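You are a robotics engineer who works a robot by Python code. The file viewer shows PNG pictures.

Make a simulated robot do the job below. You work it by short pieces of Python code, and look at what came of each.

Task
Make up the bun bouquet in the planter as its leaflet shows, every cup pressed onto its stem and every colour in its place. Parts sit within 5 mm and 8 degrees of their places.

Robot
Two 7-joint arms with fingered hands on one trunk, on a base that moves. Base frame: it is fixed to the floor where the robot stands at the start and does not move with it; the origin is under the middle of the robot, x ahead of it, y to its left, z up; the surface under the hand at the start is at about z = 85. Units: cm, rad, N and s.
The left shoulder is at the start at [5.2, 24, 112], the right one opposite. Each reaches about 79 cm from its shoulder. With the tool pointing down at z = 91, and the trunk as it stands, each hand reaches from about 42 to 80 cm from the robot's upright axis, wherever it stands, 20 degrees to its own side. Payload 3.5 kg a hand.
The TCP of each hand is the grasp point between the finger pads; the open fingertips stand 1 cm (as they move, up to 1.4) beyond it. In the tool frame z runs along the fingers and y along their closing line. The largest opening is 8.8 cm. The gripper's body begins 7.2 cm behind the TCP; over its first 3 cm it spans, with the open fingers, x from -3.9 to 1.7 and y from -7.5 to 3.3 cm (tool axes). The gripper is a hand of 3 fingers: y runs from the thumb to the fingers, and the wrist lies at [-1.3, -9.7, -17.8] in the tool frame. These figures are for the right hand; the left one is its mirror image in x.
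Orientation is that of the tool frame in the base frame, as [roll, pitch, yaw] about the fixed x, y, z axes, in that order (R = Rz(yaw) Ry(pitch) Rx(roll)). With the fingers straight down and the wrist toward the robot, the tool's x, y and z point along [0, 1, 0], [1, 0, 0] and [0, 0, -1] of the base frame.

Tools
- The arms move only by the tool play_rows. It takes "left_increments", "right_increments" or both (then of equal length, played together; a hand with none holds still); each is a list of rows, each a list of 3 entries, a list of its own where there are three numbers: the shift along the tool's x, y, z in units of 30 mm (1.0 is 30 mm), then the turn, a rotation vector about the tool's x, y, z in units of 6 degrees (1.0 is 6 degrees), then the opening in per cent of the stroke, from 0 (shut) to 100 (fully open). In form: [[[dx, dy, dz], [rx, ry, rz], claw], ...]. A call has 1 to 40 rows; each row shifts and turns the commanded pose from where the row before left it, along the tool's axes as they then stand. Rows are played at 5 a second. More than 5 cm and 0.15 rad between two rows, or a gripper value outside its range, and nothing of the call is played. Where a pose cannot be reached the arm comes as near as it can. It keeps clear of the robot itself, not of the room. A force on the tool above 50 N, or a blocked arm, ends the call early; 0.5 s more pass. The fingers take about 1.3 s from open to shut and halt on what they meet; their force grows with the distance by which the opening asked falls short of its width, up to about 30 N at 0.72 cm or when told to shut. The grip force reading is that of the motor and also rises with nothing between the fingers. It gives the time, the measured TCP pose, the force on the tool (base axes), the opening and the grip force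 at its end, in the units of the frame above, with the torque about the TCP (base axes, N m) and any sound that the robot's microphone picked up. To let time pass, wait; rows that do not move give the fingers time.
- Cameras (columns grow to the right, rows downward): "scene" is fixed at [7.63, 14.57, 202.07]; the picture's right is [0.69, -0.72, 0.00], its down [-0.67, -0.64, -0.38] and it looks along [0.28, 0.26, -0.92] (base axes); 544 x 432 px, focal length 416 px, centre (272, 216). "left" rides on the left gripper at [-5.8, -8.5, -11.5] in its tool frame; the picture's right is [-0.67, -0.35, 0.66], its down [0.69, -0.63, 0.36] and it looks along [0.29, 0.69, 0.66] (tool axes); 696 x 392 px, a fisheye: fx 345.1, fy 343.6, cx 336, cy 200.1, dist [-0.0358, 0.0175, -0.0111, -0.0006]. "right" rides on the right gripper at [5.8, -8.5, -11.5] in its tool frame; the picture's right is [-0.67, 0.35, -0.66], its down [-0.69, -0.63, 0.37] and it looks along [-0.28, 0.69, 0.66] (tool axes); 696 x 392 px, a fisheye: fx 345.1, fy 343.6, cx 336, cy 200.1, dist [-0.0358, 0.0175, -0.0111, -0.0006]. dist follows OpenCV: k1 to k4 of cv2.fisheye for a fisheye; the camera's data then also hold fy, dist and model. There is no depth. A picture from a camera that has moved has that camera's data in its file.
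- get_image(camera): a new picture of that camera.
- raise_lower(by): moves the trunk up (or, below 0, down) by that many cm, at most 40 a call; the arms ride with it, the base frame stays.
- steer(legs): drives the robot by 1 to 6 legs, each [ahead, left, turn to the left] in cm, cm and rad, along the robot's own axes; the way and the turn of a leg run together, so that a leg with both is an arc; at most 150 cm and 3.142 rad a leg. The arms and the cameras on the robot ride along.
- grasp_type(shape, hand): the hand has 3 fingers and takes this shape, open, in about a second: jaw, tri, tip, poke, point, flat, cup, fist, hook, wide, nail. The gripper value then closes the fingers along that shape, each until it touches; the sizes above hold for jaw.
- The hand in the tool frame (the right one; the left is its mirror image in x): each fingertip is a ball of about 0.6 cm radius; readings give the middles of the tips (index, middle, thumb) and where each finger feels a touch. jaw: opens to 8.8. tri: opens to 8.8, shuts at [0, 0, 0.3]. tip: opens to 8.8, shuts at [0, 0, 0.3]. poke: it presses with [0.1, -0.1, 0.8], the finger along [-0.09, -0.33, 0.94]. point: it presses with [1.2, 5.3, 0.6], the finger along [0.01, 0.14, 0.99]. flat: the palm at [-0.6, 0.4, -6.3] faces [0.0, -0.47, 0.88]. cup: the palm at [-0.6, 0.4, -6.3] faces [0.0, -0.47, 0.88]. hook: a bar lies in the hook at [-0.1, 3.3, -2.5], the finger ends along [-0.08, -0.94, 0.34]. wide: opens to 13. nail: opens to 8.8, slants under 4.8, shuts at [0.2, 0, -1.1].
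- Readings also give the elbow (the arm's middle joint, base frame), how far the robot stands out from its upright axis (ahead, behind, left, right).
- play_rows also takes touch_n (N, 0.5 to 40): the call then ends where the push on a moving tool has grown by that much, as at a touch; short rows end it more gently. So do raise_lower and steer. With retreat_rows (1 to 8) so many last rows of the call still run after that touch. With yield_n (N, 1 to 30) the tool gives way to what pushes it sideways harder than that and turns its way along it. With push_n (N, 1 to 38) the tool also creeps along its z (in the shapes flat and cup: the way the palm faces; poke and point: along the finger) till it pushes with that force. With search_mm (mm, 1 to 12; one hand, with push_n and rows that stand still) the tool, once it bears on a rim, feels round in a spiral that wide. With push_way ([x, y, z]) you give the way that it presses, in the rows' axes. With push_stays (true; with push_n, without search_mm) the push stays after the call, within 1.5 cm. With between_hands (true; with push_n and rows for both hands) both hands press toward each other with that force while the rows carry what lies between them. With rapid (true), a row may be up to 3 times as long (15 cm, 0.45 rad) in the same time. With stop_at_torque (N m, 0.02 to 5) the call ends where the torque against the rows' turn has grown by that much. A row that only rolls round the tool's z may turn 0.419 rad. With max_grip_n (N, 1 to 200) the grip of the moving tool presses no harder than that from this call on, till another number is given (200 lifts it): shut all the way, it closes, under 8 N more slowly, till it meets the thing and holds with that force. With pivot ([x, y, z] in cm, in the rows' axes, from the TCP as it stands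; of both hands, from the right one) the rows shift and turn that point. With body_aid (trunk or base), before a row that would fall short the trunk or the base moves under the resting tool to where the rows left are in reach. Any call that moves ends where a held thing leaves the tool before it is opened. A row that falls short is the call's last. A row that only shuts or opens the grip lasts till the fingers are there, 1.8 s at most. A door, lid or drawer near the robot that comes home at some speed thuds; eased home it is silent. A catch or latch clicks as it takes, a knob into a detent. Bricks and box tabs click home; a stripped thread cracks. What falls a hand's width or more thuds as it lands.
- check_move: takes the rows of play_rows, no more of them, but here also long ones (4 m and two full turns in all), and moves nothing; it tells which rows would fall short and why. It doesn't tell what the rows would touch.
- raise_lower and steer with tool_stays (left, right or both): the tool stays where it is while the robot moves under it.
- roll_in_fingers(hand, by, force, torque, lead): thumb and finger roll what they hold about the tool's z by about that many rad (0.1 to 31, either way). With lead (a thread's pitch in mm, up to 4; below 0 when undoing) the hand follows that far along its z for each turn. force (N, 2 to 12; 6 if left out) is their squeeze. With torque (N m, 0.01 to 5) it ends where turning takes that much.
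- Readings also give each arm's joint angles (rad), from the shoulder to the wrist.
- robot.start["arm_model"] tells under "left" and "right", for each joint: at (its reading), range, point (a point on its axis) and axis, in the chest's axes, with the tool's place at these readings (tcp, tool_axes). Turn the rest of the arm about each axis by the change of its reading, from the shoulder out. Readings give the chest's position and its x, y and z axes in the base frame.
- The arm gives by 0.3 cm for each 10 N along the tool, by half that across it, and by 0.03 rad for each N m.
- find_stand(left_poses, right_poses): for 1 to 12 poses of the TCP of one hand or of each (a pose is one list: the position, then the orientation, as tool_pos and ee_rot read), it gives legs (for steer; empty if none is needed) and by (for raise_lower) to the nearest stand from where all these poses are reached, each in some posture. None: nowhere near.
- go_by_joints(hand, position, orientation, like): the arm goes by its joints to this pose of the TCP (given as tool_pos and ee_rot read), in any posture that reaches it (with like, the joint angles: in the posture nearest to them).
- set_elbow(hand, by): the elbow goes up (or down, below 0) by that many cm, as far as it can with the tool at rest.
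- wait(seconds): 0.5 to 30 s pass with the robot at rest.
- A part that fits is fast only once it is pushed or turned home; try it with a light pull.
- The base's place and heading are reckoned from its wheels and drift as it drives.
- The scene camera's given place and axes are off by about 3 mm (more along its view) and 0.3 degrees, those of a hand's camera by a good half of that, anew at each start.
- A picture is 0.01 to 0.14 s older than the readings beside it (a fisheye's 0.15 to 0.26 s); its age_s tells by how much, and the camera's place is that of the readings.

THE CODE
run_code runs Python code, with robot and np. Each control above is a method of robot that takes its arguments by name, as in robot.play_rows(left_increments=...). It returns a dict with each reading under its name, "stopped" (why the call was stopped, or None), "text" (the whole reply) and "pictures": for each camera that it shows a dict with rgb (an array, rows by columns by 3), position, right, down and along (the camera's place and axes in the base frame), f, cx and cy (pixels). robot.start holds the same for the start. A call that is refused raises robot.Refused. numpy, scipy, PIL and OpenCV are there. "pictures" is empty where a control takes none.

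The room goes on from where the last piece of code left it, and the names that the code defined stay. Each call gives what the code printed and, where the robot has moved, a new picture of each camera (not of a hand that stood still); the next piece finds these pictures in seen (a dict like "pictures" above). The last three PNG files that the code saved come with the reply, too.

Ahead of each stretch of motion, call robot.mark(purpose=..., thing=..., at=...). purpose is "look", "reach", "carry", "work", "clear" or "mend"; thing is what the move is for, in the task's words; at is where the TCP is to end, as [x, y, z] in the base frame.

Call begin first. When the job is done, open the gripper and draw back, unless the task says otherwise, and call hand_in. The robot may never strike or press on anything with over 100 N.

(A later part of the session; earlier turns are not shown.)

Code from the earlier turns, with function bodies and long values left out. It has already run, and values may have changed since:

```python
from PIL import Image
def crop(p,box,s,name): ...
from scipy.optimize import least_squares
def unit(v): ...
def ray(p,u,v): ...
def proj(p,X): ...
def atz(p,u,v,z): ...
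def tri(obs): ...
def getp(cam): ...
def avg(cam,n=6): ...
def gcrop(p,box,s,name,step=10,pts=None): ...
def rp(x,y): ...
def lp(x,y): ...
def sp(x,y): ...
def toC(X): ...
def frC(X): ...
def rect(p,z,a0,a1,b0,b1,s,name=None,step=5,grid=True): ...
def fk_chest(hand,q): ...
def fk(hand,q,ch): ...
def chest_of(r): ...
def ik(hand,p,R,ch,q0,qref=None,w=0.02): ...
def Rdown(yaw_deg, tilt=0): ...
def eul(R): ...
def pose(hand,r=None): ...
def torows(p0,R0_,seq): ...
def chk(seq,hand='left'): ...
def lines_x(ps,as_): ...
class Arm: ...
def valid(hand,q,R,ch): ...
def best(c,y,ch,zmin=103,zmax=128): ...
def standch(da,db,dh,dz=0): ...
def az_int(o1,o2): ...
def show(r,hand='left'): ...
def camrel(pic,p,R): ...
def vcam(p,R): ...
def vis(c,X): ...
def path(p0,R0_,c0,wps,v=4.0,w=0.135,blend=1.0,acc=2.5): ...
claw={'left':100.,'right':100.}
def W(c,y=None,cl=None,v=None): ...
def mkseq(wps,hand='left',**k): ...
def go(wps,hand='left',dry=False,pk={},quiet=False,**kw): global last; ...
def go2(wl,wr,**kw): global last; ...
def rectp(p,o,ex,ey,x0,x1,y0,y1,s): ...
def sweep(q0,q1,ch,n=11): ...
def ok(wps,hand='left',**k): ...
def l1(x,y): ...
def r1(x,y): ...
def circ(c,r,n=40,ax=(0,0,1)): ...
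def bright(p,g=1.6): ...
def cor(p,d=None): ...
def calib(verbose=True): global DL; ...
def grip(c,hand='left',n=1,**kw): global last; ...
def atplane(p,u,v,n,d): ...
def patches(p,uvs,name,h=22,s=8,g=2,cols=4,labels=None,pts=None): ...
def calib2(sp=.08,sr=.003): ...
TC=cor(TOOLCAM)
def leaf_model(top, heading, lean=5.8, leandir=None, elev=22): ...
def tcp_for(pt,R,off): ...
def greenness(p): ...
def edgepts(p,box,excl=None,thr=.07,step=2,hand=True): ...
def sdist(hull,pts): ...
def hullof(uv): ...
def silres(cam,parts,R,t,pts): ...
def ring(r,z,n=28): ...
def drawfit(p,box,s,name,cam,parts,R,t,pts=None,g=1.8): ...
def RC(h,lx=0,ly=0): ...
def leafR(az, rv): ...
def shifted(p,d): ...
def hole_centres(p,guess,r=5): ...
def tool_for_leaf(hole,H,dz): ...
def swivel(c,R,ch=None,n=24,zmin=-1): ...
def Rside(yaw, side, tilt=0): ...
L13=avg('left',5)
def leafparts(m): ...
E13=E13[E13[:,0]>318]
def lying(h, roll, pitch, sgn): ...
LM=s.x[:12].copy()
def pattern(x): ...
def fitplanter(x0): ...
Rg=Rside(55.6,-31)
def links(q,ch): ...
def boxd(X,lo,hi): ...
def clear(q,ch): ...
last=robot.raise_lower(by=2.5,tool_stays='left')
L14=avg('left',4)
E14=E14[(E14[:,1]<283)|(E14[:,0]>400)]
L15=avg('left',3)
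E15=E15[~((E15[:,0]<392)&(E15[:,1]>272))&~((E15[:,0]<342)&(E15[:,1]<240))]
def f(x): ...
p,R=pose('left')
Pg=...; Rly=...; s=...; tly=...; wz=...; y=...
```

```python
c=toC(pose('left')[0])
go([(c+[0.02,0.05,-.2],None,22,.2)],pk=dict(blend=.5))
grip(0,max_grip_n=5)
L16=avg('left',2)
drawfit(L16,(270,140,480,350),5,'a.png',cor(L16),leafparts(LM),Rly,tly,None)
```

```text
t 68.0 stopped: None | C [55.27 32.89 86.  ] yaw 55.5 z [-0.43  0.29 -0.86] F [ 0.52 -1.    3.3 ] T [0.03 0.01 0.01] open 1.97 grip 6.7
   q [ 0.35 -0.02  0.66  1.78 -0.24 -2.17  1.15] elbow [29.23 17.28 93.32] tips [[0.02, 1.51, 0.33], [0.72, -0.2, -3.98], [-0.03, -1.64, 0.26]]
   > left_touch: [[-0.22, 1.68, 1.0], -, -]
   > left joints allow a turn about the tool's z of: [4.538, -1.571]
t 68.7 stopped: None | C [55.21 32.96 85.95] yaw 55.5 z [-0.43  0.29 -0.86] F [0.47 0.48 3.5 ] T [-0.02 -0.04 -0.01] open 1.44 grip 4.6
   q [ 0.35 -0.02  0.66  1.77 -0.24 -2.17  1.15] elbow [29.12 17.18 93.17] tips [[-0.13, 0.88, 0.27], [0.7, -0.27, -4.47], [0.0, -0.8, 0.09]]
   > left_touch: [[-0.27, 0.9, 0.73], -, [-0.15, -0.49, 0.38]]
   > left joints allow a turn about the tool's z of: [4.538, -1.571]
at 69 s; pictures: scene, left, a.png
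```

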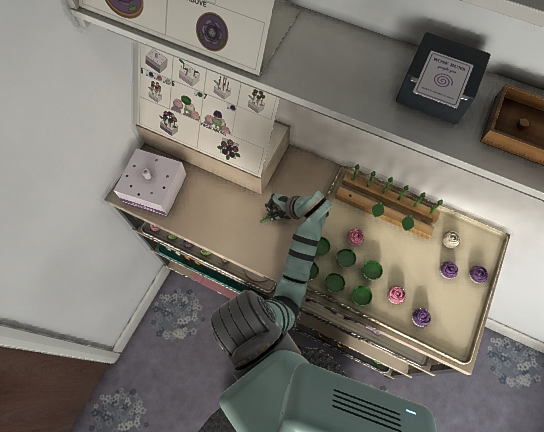

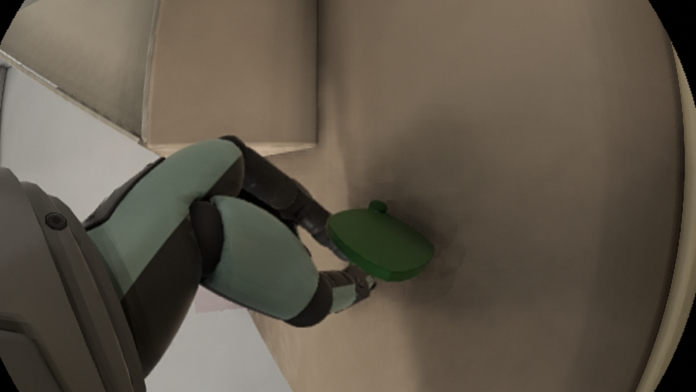

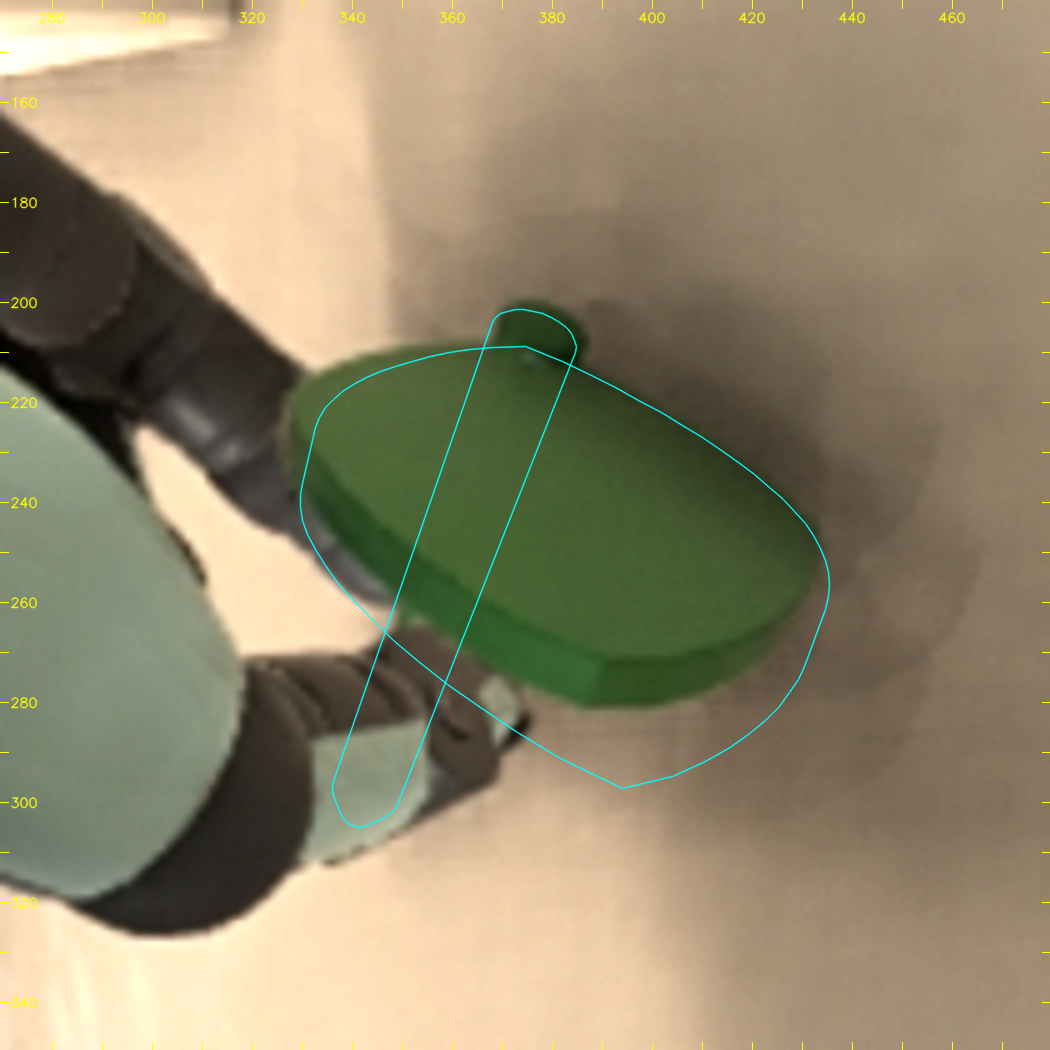

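```python
c=toC(pose('left')[0])
go([(c+[0,0,2],None,0,.6)])
La=getp('left')
last=robot.wait(seconds=2); show(last)
Lb=getp('left')
gcrop(bright(La,1.8),(280,160,470,330),4,'a.png');gcrop(bright(Lb,1.8),(280,160,470,330),4,'b.png')
```

```text
t 70.1 stopped: stopped in row 5 (left hand): the held thing left the tool; the commanded pose is now the measured one | C [55.41 32.98 87.43] yaw 55.5 z [-0.43  0.29 -0.86] F [-0.64  0.31  0.5 ] T [ 0.01 -0.    0.  ] open 0.01 grip 2.5
   q [ 0.37 -0.02  0.67  1.81 -0.25 -2.2   1.12] elbow [29.62 16.53 93.82] tips [[-0.13, 0.55, 0.4], [0.68, -0.24, -3.91], [0.01, -0.63, 0.36]]
   > left joints allow a turn about the tool's z of: [4.538, -1.571]
   > stopped in row 5 (left hand): the held thing left the tool; the commanded pose is now the measured one
t 72.6 stopped: None | C [55.4  32.97 87.43] yaw 55.5 z [-0.43  0.29 -0.86] F [-0.56 -0.45 -0.1 ] T [-0.01  0.   -0.02] open 0.01 grip 5.0
   q [ 0.37 -0.02  0.67  1.81 -0.25 -2.2   1.12] elbow [29.62 16.53 93.82] tips [[-0.08, 0.36, 0.42], [0.73, -0.22, -4.83], [0.03, -0.37, 0.35]]
at 73 s; pictures: scene, left, a.png, b.png
```

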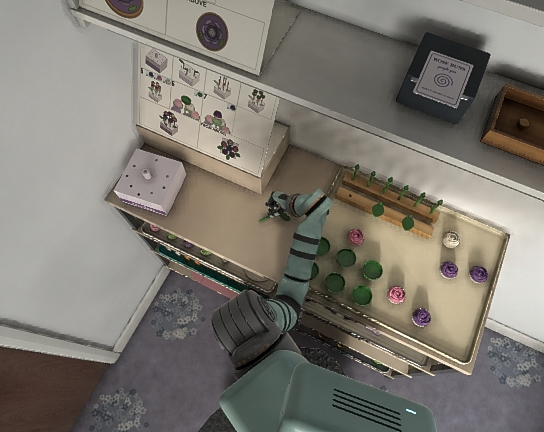

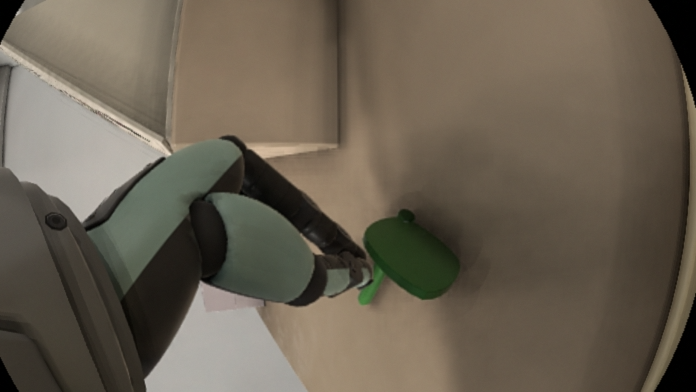

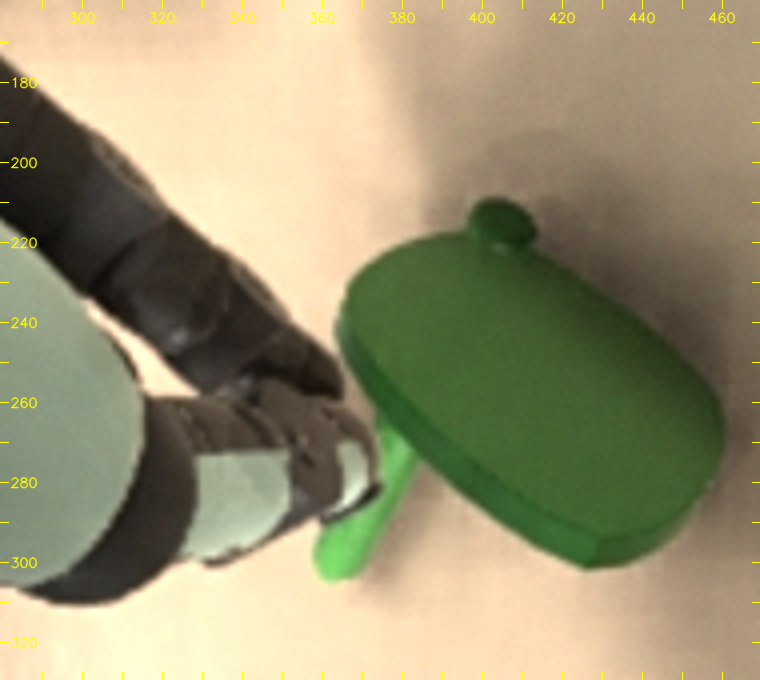

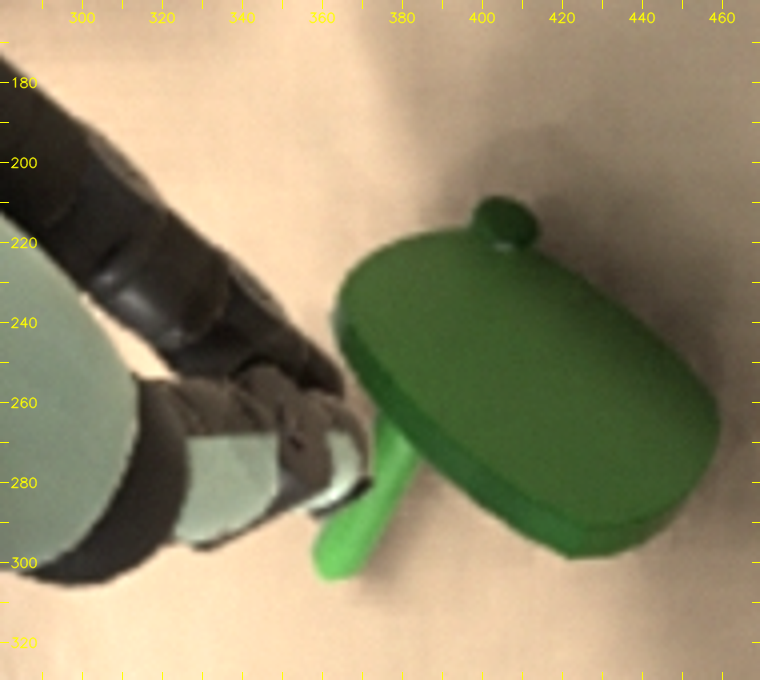

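```python
last=robot.grasp_type(shape='nail',hand='left'); claw['left']=100; show(last)
Rg=Rside(55.6,-12)
c=toC(pose('left')[0])
go([((55.7,32.5,87.3),Rg,21,1)])
go([((55.7,32.5,87.3),Rg,21,1)],quiet=True) if False else None
L17=avg('left',3); show(last)
gcrop(bright(L17,2.2),(240,150,480,360),5,'a.png',pts=proj(TC,np.array(last['left_fingertips'])))
print(clear(np.array(last['left_joint angles']),chest_of(last)))
```

```text
t 73.5 stopped: None | C [55.4  32.97 87.43] yaw 55.5 z [-0.43  0.29 -0.86] F [0.25 0.45 0.1 ] T [-0.05 -0.    0.  ] open 8.0 grip 0.0
   q [ 0.37 -0.02  0.67  1.81 -0.25 -2.2   1.12] elbow [29.62 16.53 93.82] tips [[-0.04, 4.47, 0.26], [0.71, -0.49, -4.13], [0.03, -4.6, 0.35]]
t 75.1 stopped: None | C [55.46 32.39 87.16] yaw 55.5 z [-0.17  0.12 -0.98] F [0.06 0.19 0.1 ] T [-0.01 -0.03  0.02] open 3.11 grip 0.0
   q [ 0.25 -0.03  0.67  2.01  0.02 -2.12  1.23] elbow [26.67 18.41 92.49] tips [[-0.18, 1.98, -1.13], [0.76, -0.21, -4.14], [-0.1, -2.11, -1.22]]
   > left joints allow a turn about the tool's z of: [5.934, -1.92]
t 75.1 stopped: None | C [55.46 32.39 87.16] yaw 55.5 z [-0.17  0.12 -0.98] F [0.06 0.19 0.1 ] T [-0.01 -0.03  0.02] open 3.11 grip 0.0
   q [ 0.25 -0.03  0.67  2.01  0.02 -2.12  1.23] elbow [26.67 18.41 92.49] tips [[-0.18, 1.98, -1.13], [0.76, -0.21, -4.14], [-0.1, -2.11, -1.22]]
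   > left joints allow a turn about the tool's z of: [5.934, -1.92]
4.5 fore-tray
at 75 s; pictures: scene, left, a.png
```

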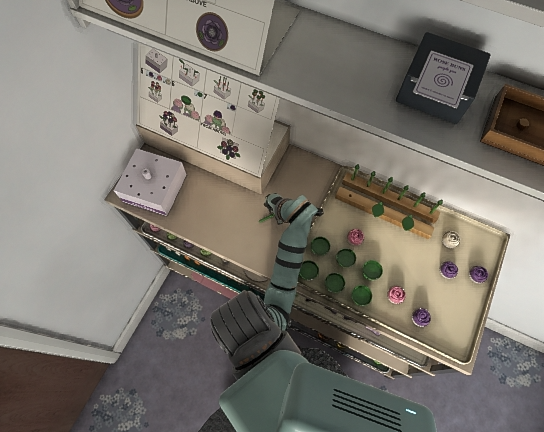

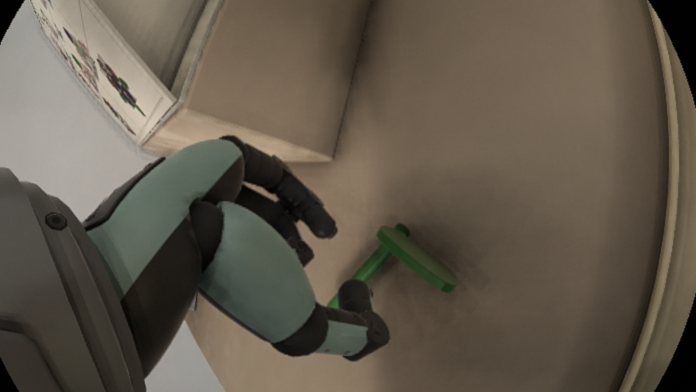

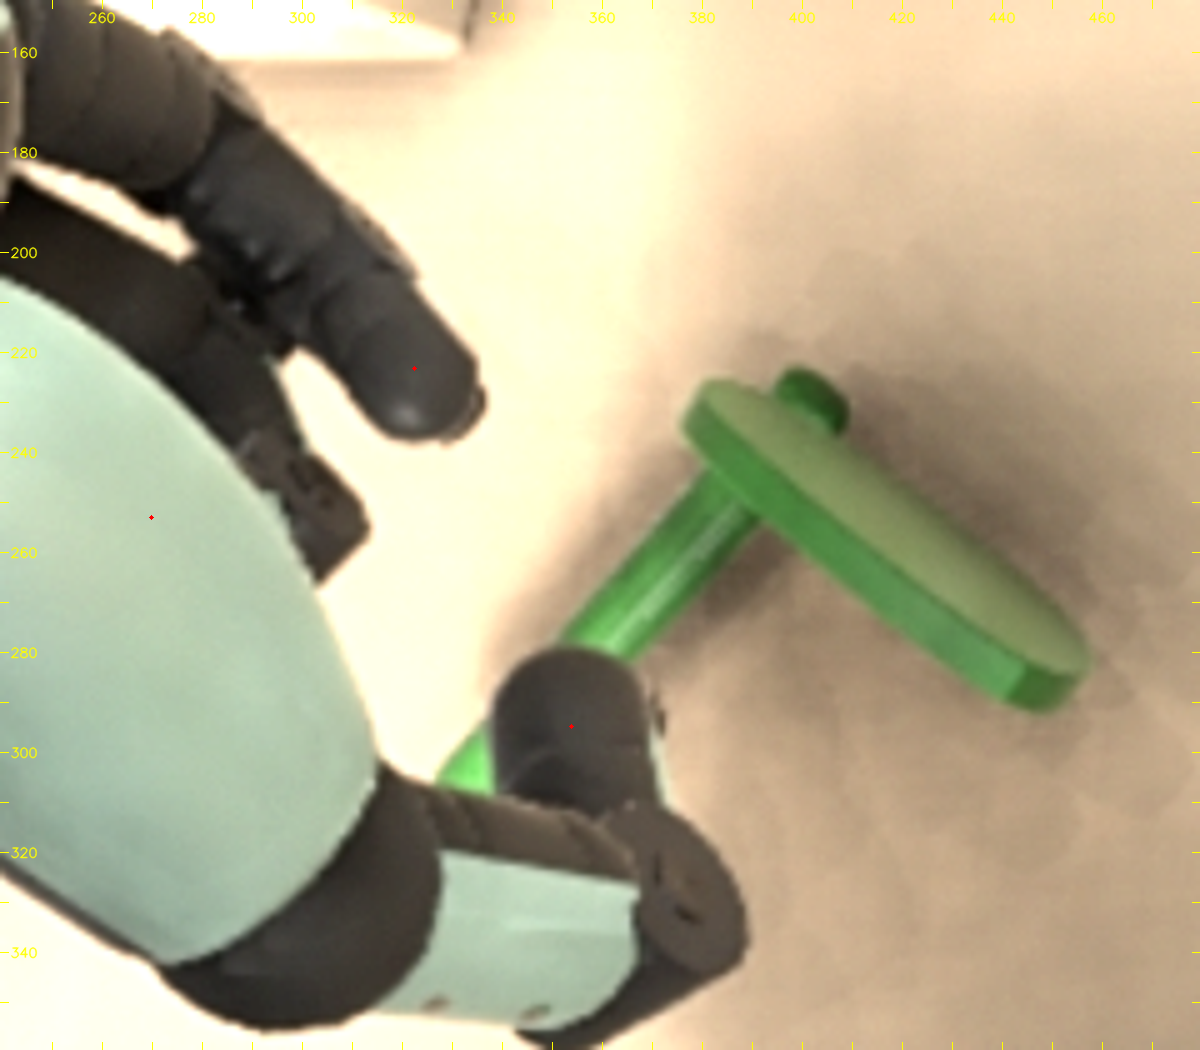

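```python
E17=edgepts(L17,(345,215,465,298),step=2); E17=E17[~((E17[:,0]<372)&(E17[:,1]>274))]
def fit_lying(pic,E,x0):
    def f(x):
        R=lying(x[3],x[4],x[5],1); t=frC(x[:3]); parts=leafparts(LM)
        zb=(parts[0]@R.T+t)[:,2].min(); zs=(parts[1][28:]@R.T+t)[:,2].min()
        return np.r_[silres(cor(pic),parts,R,t,E)/.7,(zb-zs+.07)/.02,(zs-85.07)/.02]
    s=least_squares(f,x0,loss='soft_l1',x_scale=[.1]*3+[.03]*3); print(s.x[:3],np.degrees(s.x[3:]),s.cost); return s.x
y=fit_lying(L17,E17,y[:6]); Rly=lying(y[3],y[4],y[5],1); tly=frC(y[:3])
drawfit(L17,(310,200,470,320),6,'a.png',cor(L17),leafparts(LM),Rly,tly,E17)
Rg=Rside(np.degrees(y[3])-90,-12); Pg=toC(tly+Rly@np.array([0,0,-2.6])); print(Pg)
g=tcp_for((Pg[0],Pg[1],85.7),Rg,(-.15,-.05,-1.15)); print(g)
go([(g+[0,0,1.0],Rg,11,.8),(g+[0,0,.4],Rg,11,.4),(g-[0,0,.4],Rg,11,.2)],touch_n=2.5)
L18=avg('left',2)
drawfit(L18,(250,160,450,340),5,'b.png',cor(L18),leafparts(LM),Rly,tly,None)
```

```text
[56.38 31.51 85.92] [139.68  17.61   4.57] 491.3495854167848
[54.4  33.18 85.71]
[54.14 33.47 84.61]
t 78.0 stopped: stopped in row 9 (left hand): the force on the tool changed by as much as was asked; the commanded pose now lies on the row's line, as far along as the tool got | C [54.3  33.46 84.64] yaw 50.0 z [-0.16  0.13 -0.98] F [ 0.07 -0.44  1.6 ] T [ 0.01 -0.03  0.  ] open 0.97 grip 0.1
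   q [ 0.12 -0.    0.62  2.02  0.08 -2.01  1.18] elbow [23.35 20.85 91.42] tips [[-0.21, 1.05, -1.04], [0.67, -0.25, -3.97], [-0.22, -1.14, -1.07]]
   > left_touch: [[-0.53, 0.74, -0.52], -, [-0.71, -0.8, -0.46]]
   > left joints allow a turn about the tool's z of: [5.76, -2.094]
   > stopped in row 9 (left hand): the force on the tool changed by as much as was asked; the commanded pose now lies on the row's line, as far along as the tool got
at 78 s; pictures: scene, left, a.png, b.png
```

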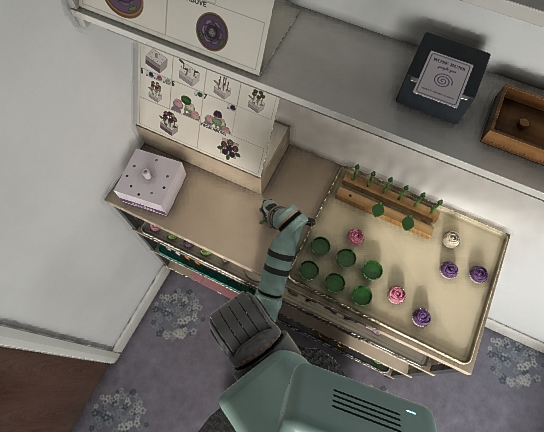

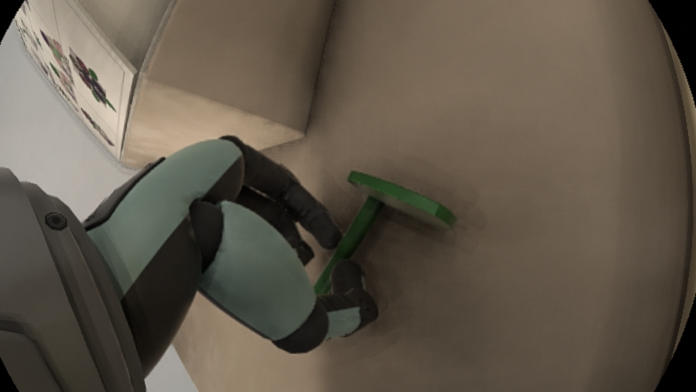

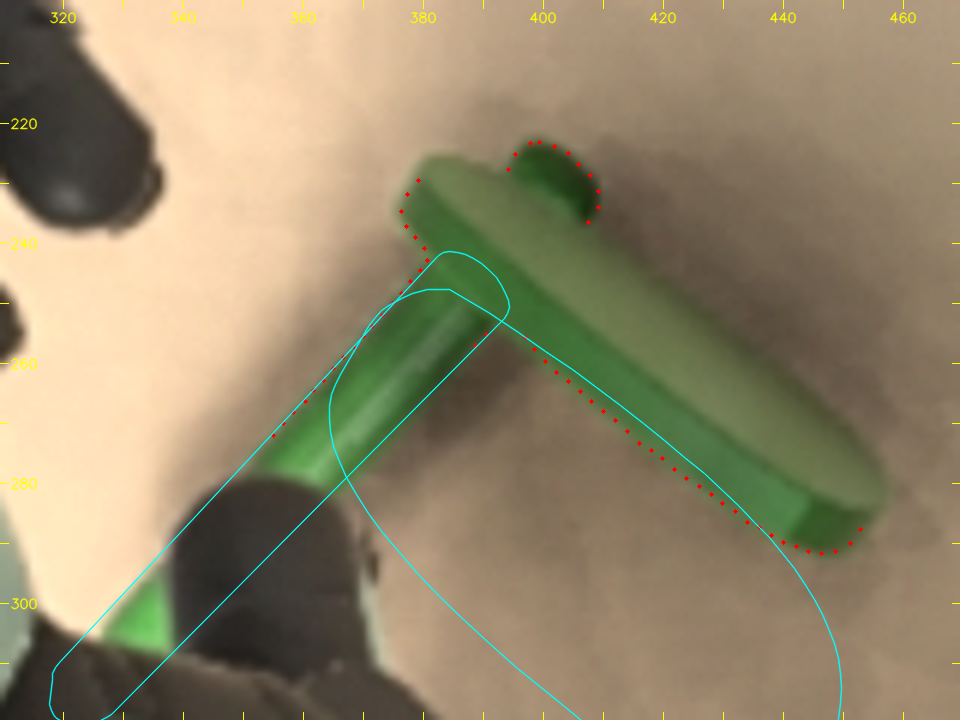

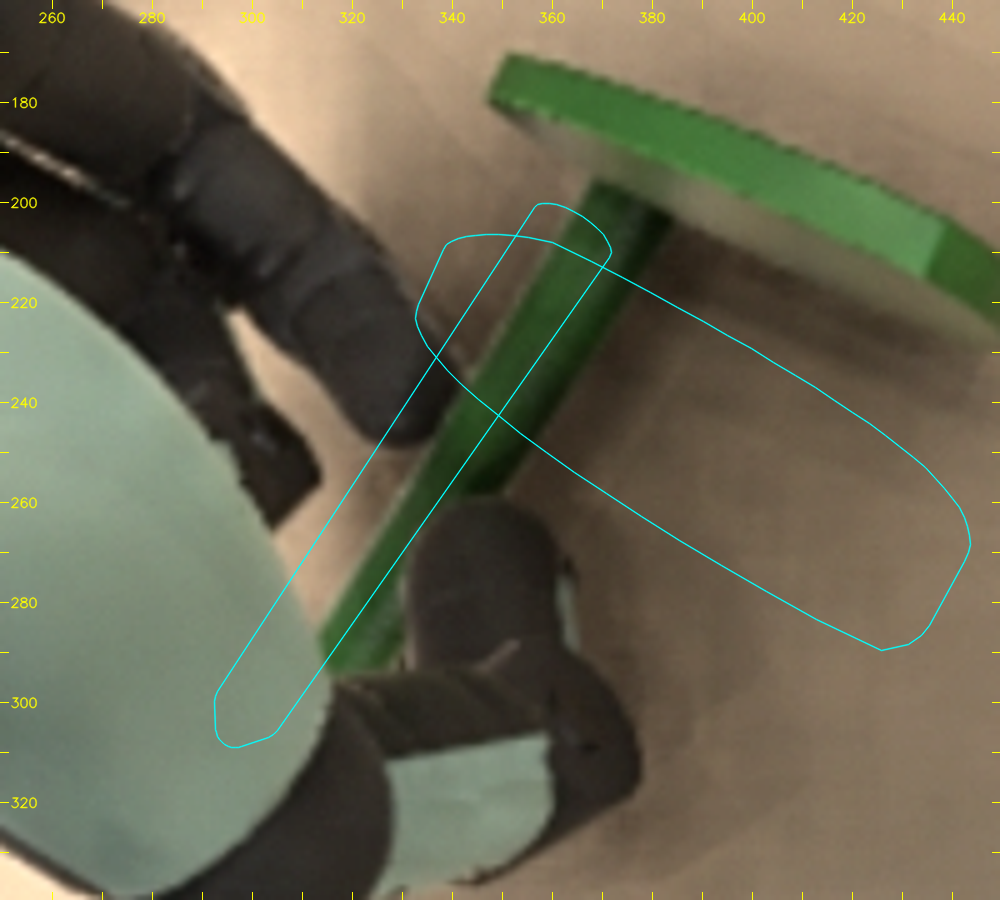

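```python
L18=avg('left',3)
E17b=np.vstack([E17,[(382,225),(388,226.3),(420,246.5),(440,262),(452,272),(457.5,280)]])
E18=edgepts(L18,(305,160,470,298),step=2); E18=E18[(E18[:,1]<228)&((E18[:,1]<183+(E18[:,0]-345)*.38)|(E18[:,0]<372))]
E18=np.vstack([E18,[(327,272-4),(320,278.5),(315.5,286)]])
def f(x):
    R=lying(x[3],x[4],x[5],1); t=frC(x[:3]); parts=leafparts(LM)
    zb=(parts[0]@R.T+t)[:,2].min(); zs=(parts[1][28:]@R.T+t)[:,2].min()
    return np.r_[silres(cor(L18),parts,R,t,E18)/.7,silres(cor(L17),parts,R,t+x[6:9],E17b)/.7,x[6:9]/.07,(zb-zs+.07)/.03,(zs-85.07)/.03]
t0=toC(atz(cor(L17),402.5,229.5,85.68)); print(t0)
s=least_squares(f,np.r_[t0,np.radians([143,25,2]),0,0,0],loss='soft_l1',x_scale=[.1]*3+[.03]*3+[.05]*3); y=s.x; print(s.cost,y[:3],np.degrees(y[3:6]),y[6:])
Rly=lying(y[3],y[4],y[5],1); tly=frC(y[:3]); p,R=pose('left')
for d in (2.6,3.5,4.2): print(d,R.T@(tly+Rly@np.array([0,0,-d])-p))
drawfit(L18,(280,150,480,320),5,'a.png',cor(L18),leafparts(LM),Rly,tly,E18)
drawfit(L17,(310,200,470,320),6,'b.png',cor(L17),leafparts(LM),Rly,tly+y[6:9],E17b)
```

```text
[57.31 31.11 85.68]
283.83560984738756 [57.49 31.07 85.31] [143.94  28.88   4.27] [-0.06  0.19  0.14]
2.6 [-1.27  0.04 -0.75]
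3.5 [-0.41 -0.02 -0.5 ]
4.2 [ 0.27 -0.07 -0.31]
at 78 s; pictures: a.png, b.png
```

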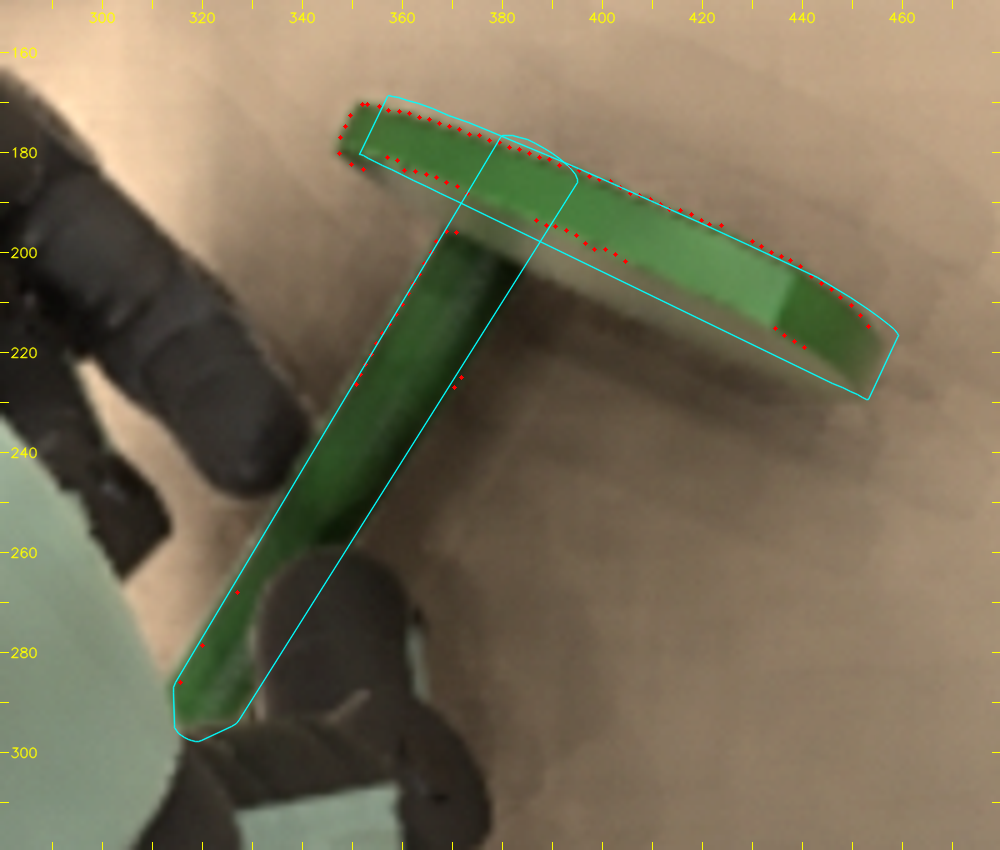

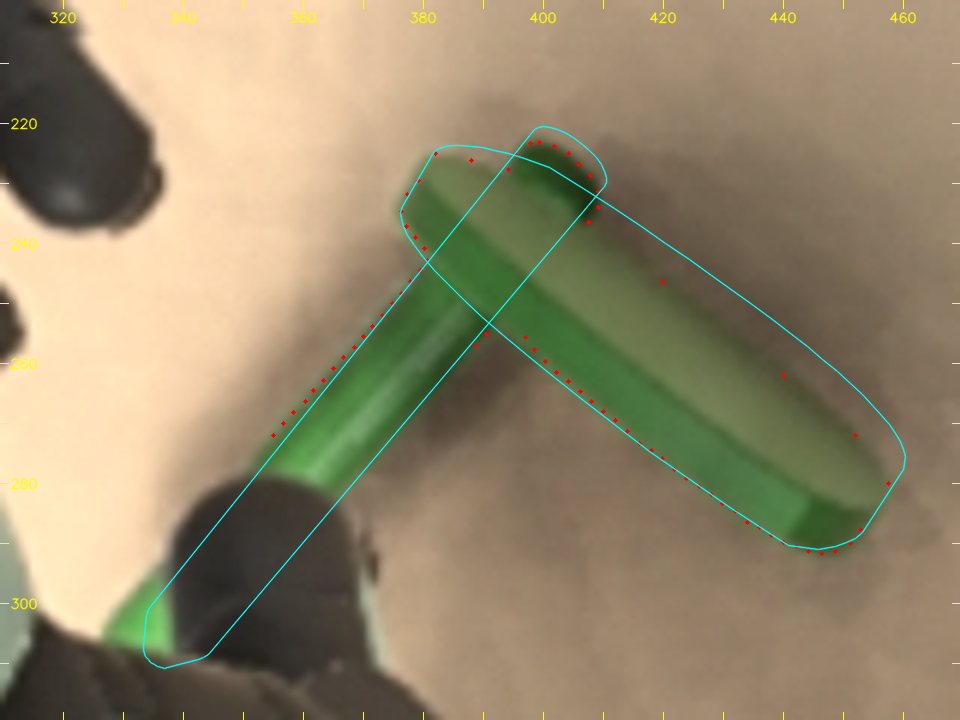

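```python
for (u,v),z in (((376,199.5),85.56),((355.5,234),85.48),((322.5,288),85.39)):
    X=atz(cor(L18),u,v,z); print(toC(X),R.T@(X-p))
a_=toC(atz(cor(L18),376,199.5,85.56));b_=toC(atz(cor(L18),322.5,288,85.39)); print(np.degrees(np.arctan2((b_-a_)[1],(b_-a_)[0])))
E18m=np.array([(352,170),(370,174.5),(390,182),(410,189.5),(430,198),(440,202.5),(453,214),(348,178),(349.5,173.5),(360,187.5),(400,208.5),(420,218),(440,226.5),(367,197.5),(359.5,211),(351,226),(346,235),(326,268.5),(318,281.5),(314,289),(382,207),(372,223.5),(362,239.5),(353,254)])
def f(x):
    R=lying(x[3],x[4],x[5],1); t=frC(x[:3]); parts=leafparts(LM)
    zb=(parts[0]@R.T+t)[:,2].min(); zs=(parts[1][28:]@R.T+t)[:,2].min()
    return np.r_[silres(cor(L18),parts,R,t,E18m)/.7,(zb-zs+.07)/.03,(zs-85.07)/.03]
s=least_squares(f,np.r_[57.4,31.1,85.68,np.radians([141,25,2])],x_scale=[.1]*3+[.03]*3); y=s.x; print(s.cost,y[:3],np.degrees(y[3:6]))
Rly=lying(y[3],y[4],y[5],1); tly=frC(y[:3])
for d in (2.6,3.5,4.2): print(d,R.T@(tly+Rly@np.array([0,0,-d])-p))
drawfit(L18,(280,150,480,320),5,'a.png',cor(L18),leafparts(LM),Rly,tly,E18m)
```

```text
[56.71 31.27 85.56] [-3.   -0.12 -1.57]
[55.3  32.22 85.48] [-1.36 -0.31 -1.14]
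[52.71 33.88 85.39] [ 1.61 -0.7  -0.43]
146.88198007326147
53.09990022148097 [57.21 30.75 85.68] [145.3   30.45   2.76]
2.6 [-1.17 -0.44 -1.18]
3.5 [-0.3  -0.52 -0.95]
4.2 [ 0.38 -0.59 -0.78]
at 78 s; pictures: a.png
```

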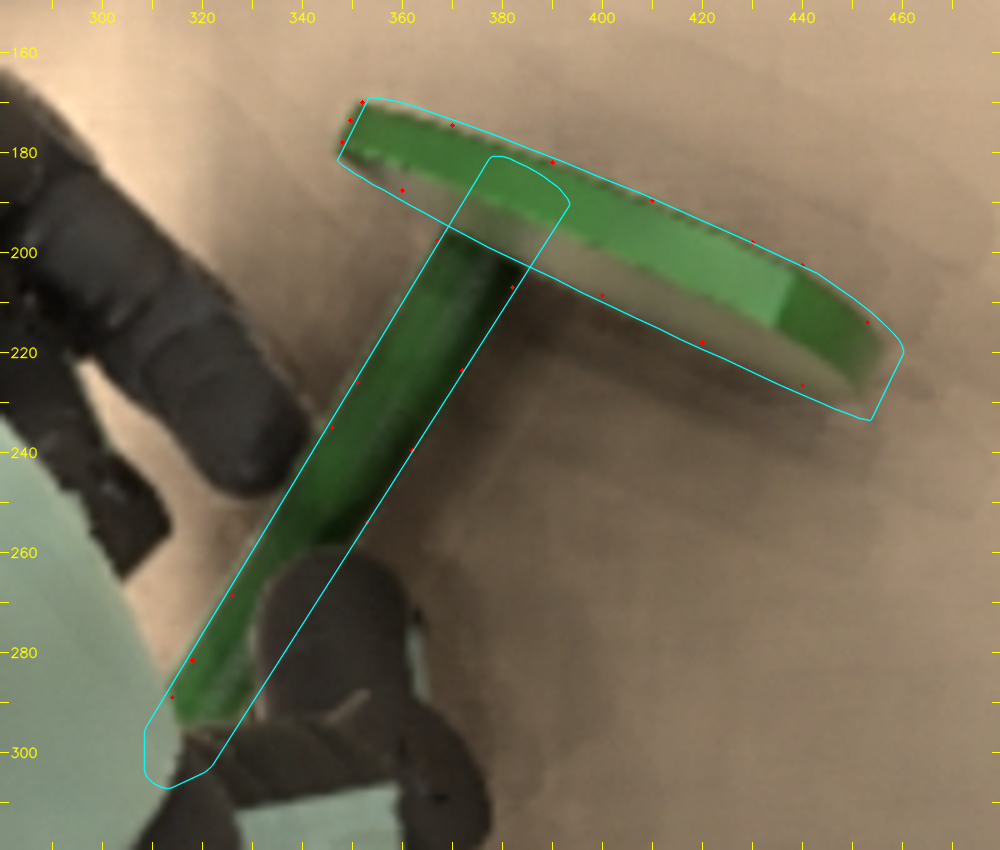

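```python
Rg=Rside(55.3,-12); Pg=toC(tly+Rly@np.array([0,0,-2.6]))+toC(Rg[:,1])*.15
g=tcp_for((Pg[0],Pg[1],85.7),Rg,(-.2,-.05,-1.05)); g[2]=84.6; print(g); c=toC(p)
go([(c+[0,0,.35],None,19,.2),(g+[0,0,.35],Rg,19,.4),(g-[0,0,.15],Rg,19,.2)],touch_n=3)
L19=avg('left',2)
drawfit(L19,(260,170,460,340),5,'a.png',cor(L19),leafparts(LM),Rly,tly,None)
```

```text
[54.85 32.63 84.6 ]
t 80.2 stopped: stopped in row 8 (left hand): the force on the tool changed by as much as was asked; the commanded pose now lies on the row's line, as far along as the tool got | C [54.72 32.62 84.65] yaw 55.1 z [-0.17  0.12 -0.98] F [0.94 0.33 1.9 ] T [ 0.04 -0.04  0.04] open 1.75 grip 0.1
   q [ 0.18 -0.03  0.64  1.98  0.01 -2.04  1.25] elbow [24.71 19.21 92.  ] tips [[-0.22, 1.42, -1.03], [0.67, -0.25, -3.97], [-0.22, -1.5, -1.15]]
   > left_touch: [[-0.55, 1.12, -0.37], -, -]
   > left joints allow a turn about the tool's z of: [5.934, -1.92]
   > stopped in row 8 (left hand): the force on the tool changed by as much as was asked; the commanded pose now lies on the row's line, as far along as the tool got
at 80 s; pictures: scene, left, a.png
```

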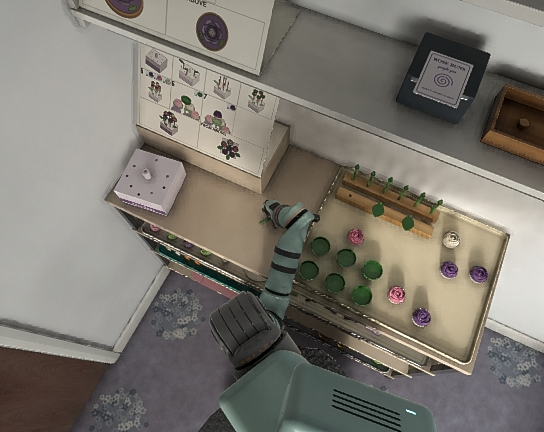

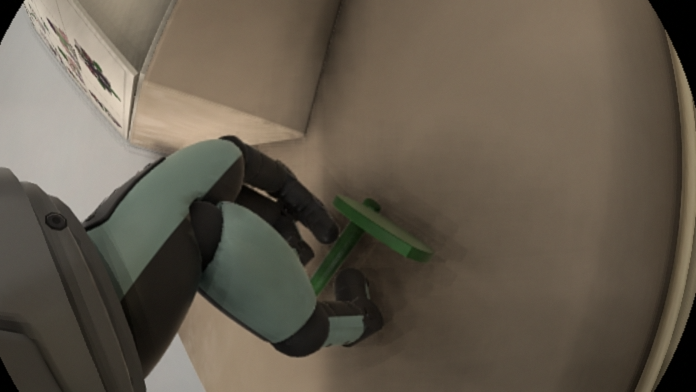

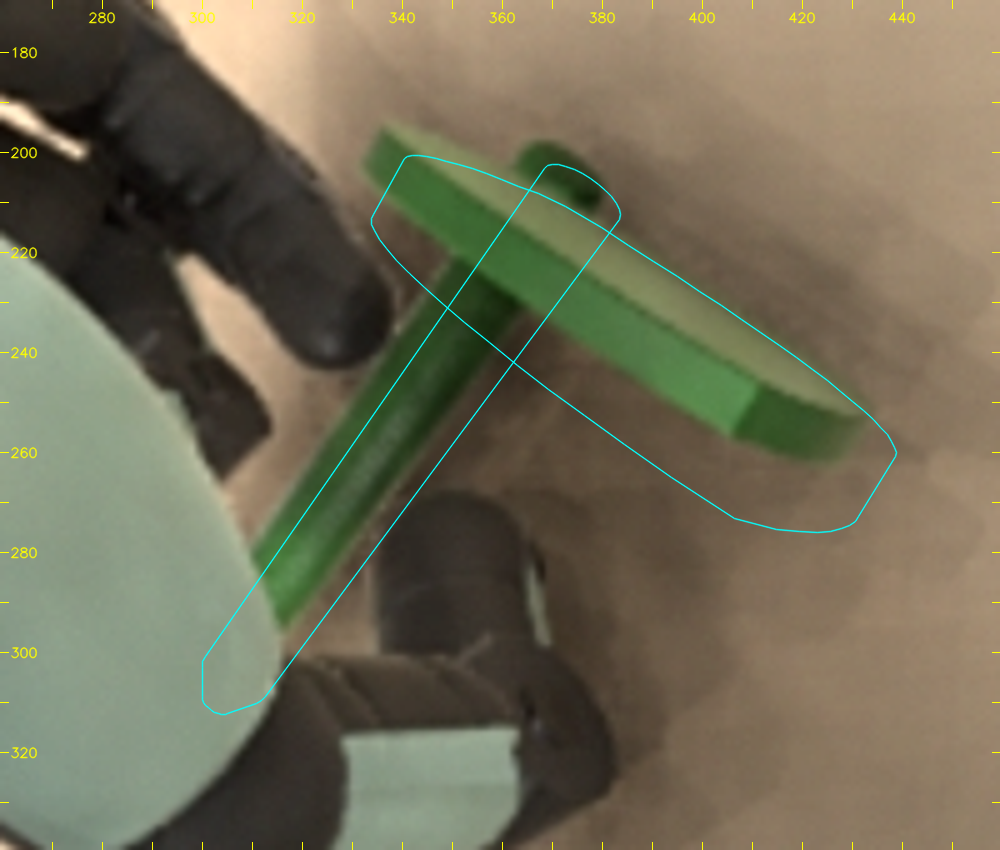

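```python
grip(0,max_grip_n=5,push_n=3)
La=getp('left')
c=toC(pose('left')[0])
go([(c+[0,0,2.4],None,0,.8)])
Lb=getp('left')
gcrop(bright(La,1.8),(270,160,470,330),4,'a.png');gcrop(bright(Lb,1.8),(270,160,470,330),4,'b.png')
```

```text
t 81.8 stopped: None | C [54.72 32.62 84.6 ] yaw 55.0 z [-0.18  0.12 -0.98] F [-0.07  0.13  1.7 ] T [ 0.02  0.   -0.01] open 0.43 grip 3.1
   q [ 0.18 -0.03  0.64  1.98  0.01 -2.04  1.25] elbow [24.71 19.21 92.  ] tips [[-0.31, 0.61, -1.1], [0.67, -0.31, -4.4], [-0.12, -1.01, -1.26]]
   > left_touch: [[-0.34, 0.25, -0.8], -, [-0.31, -0.56, -0.96]]
   > left joints allow a turn about the tool's z of: [5.934, -1.92]
t 83.2 stopped: None | C [54.8  32.67 87.04] yaw 55.0 z [-0.17  0.12 -0.98] F [ 0.24  0.76 -0.9 ] T [0.03 0.01 0.01] open 0.24 grip 2.2
   q [ 0.23 -0.03  0.67  2.03  0.02 -2.11  1.21] elbow [25.98 18.77 92.14] tips [[-0.26, 0.63, -0.98], [0.67, -0.31, -4.4], [-0.21, -0.98, -1.07]]
   > left_touch: [[-0.33, 0.13, -0.88], -, [-0.23, -0.6, -0.91]]
   > left joints allow a turn about the tool's z of: [5.934, -1.92]
at 83 s; pictures: scene, left, a.png, b.png
```

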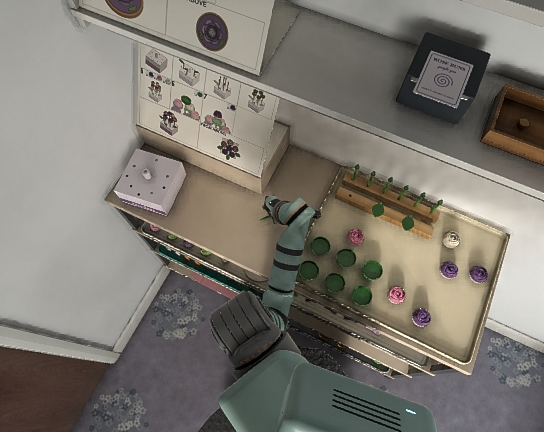

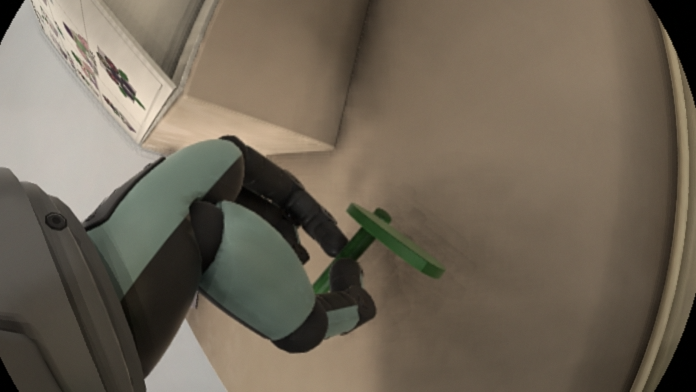

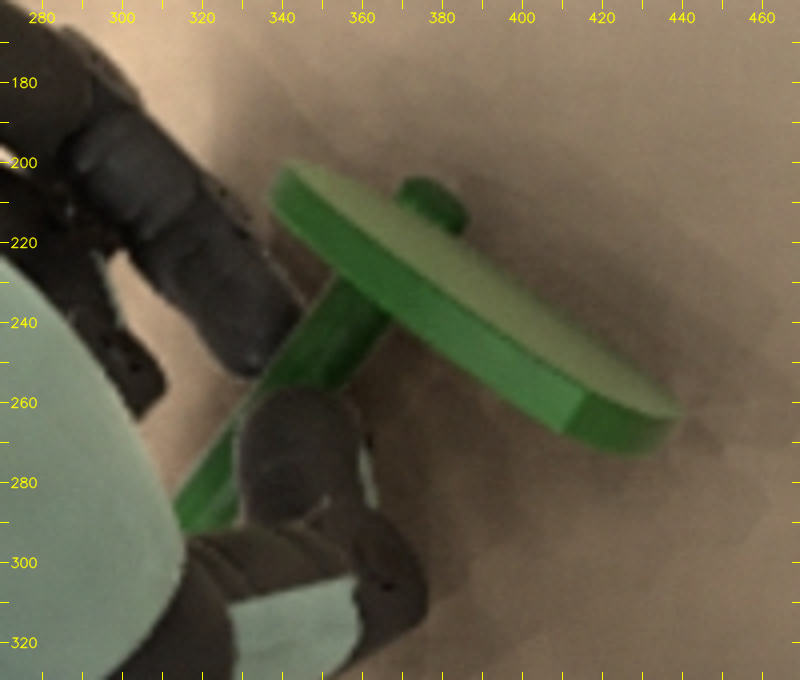

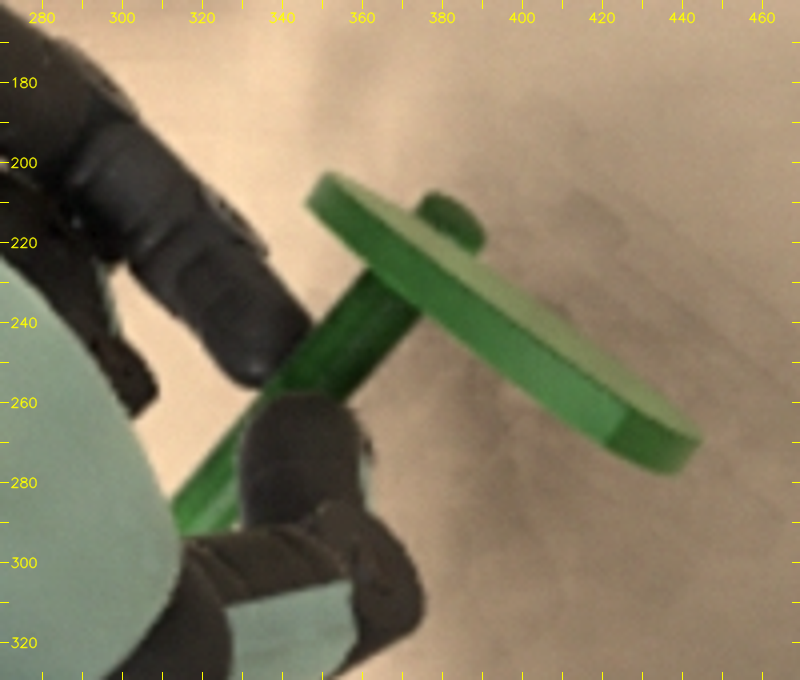

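```python
La=avg('left',2)
last=robot.wait(seconds=2); show(last)
Lb=avg('left',2)
a=bright(La,1.8)['rgb'][160:330,270:470];b=bright(Lb,1.8)['rgb'][160:330,270:470]
Image.fromarray(np.hstack([a,b,np.dstack([a[...,0],b[...,0],b[...,0]])])).resize((1500,425),Image.BICUBIC).save('a.png')
```

```text
t 85.2 stopped: None | C [54.8  32.68 87.03] yaw 55.0 z [-0.18  0.12 -0.98] F [0.21 0.67 0.4 ] T [ 0.   -0.03  0.01] open 0.24 grip 2.9
   q [ 0.23 -0.03  0.67  2.03  0.02 -2.11  1.21] elbow [25.87 18.78 92.09] tips [[-0.26, 0.63, -0.98], [0.67, -0.31, -4.4], [-0.21, -0.98, -1.07]]
   > left_touch: [[-0.4, 0.21, -0.93], -, [-0.23, -0.57, -0.93]]
at 85 s; pictures: scene, a.png
```

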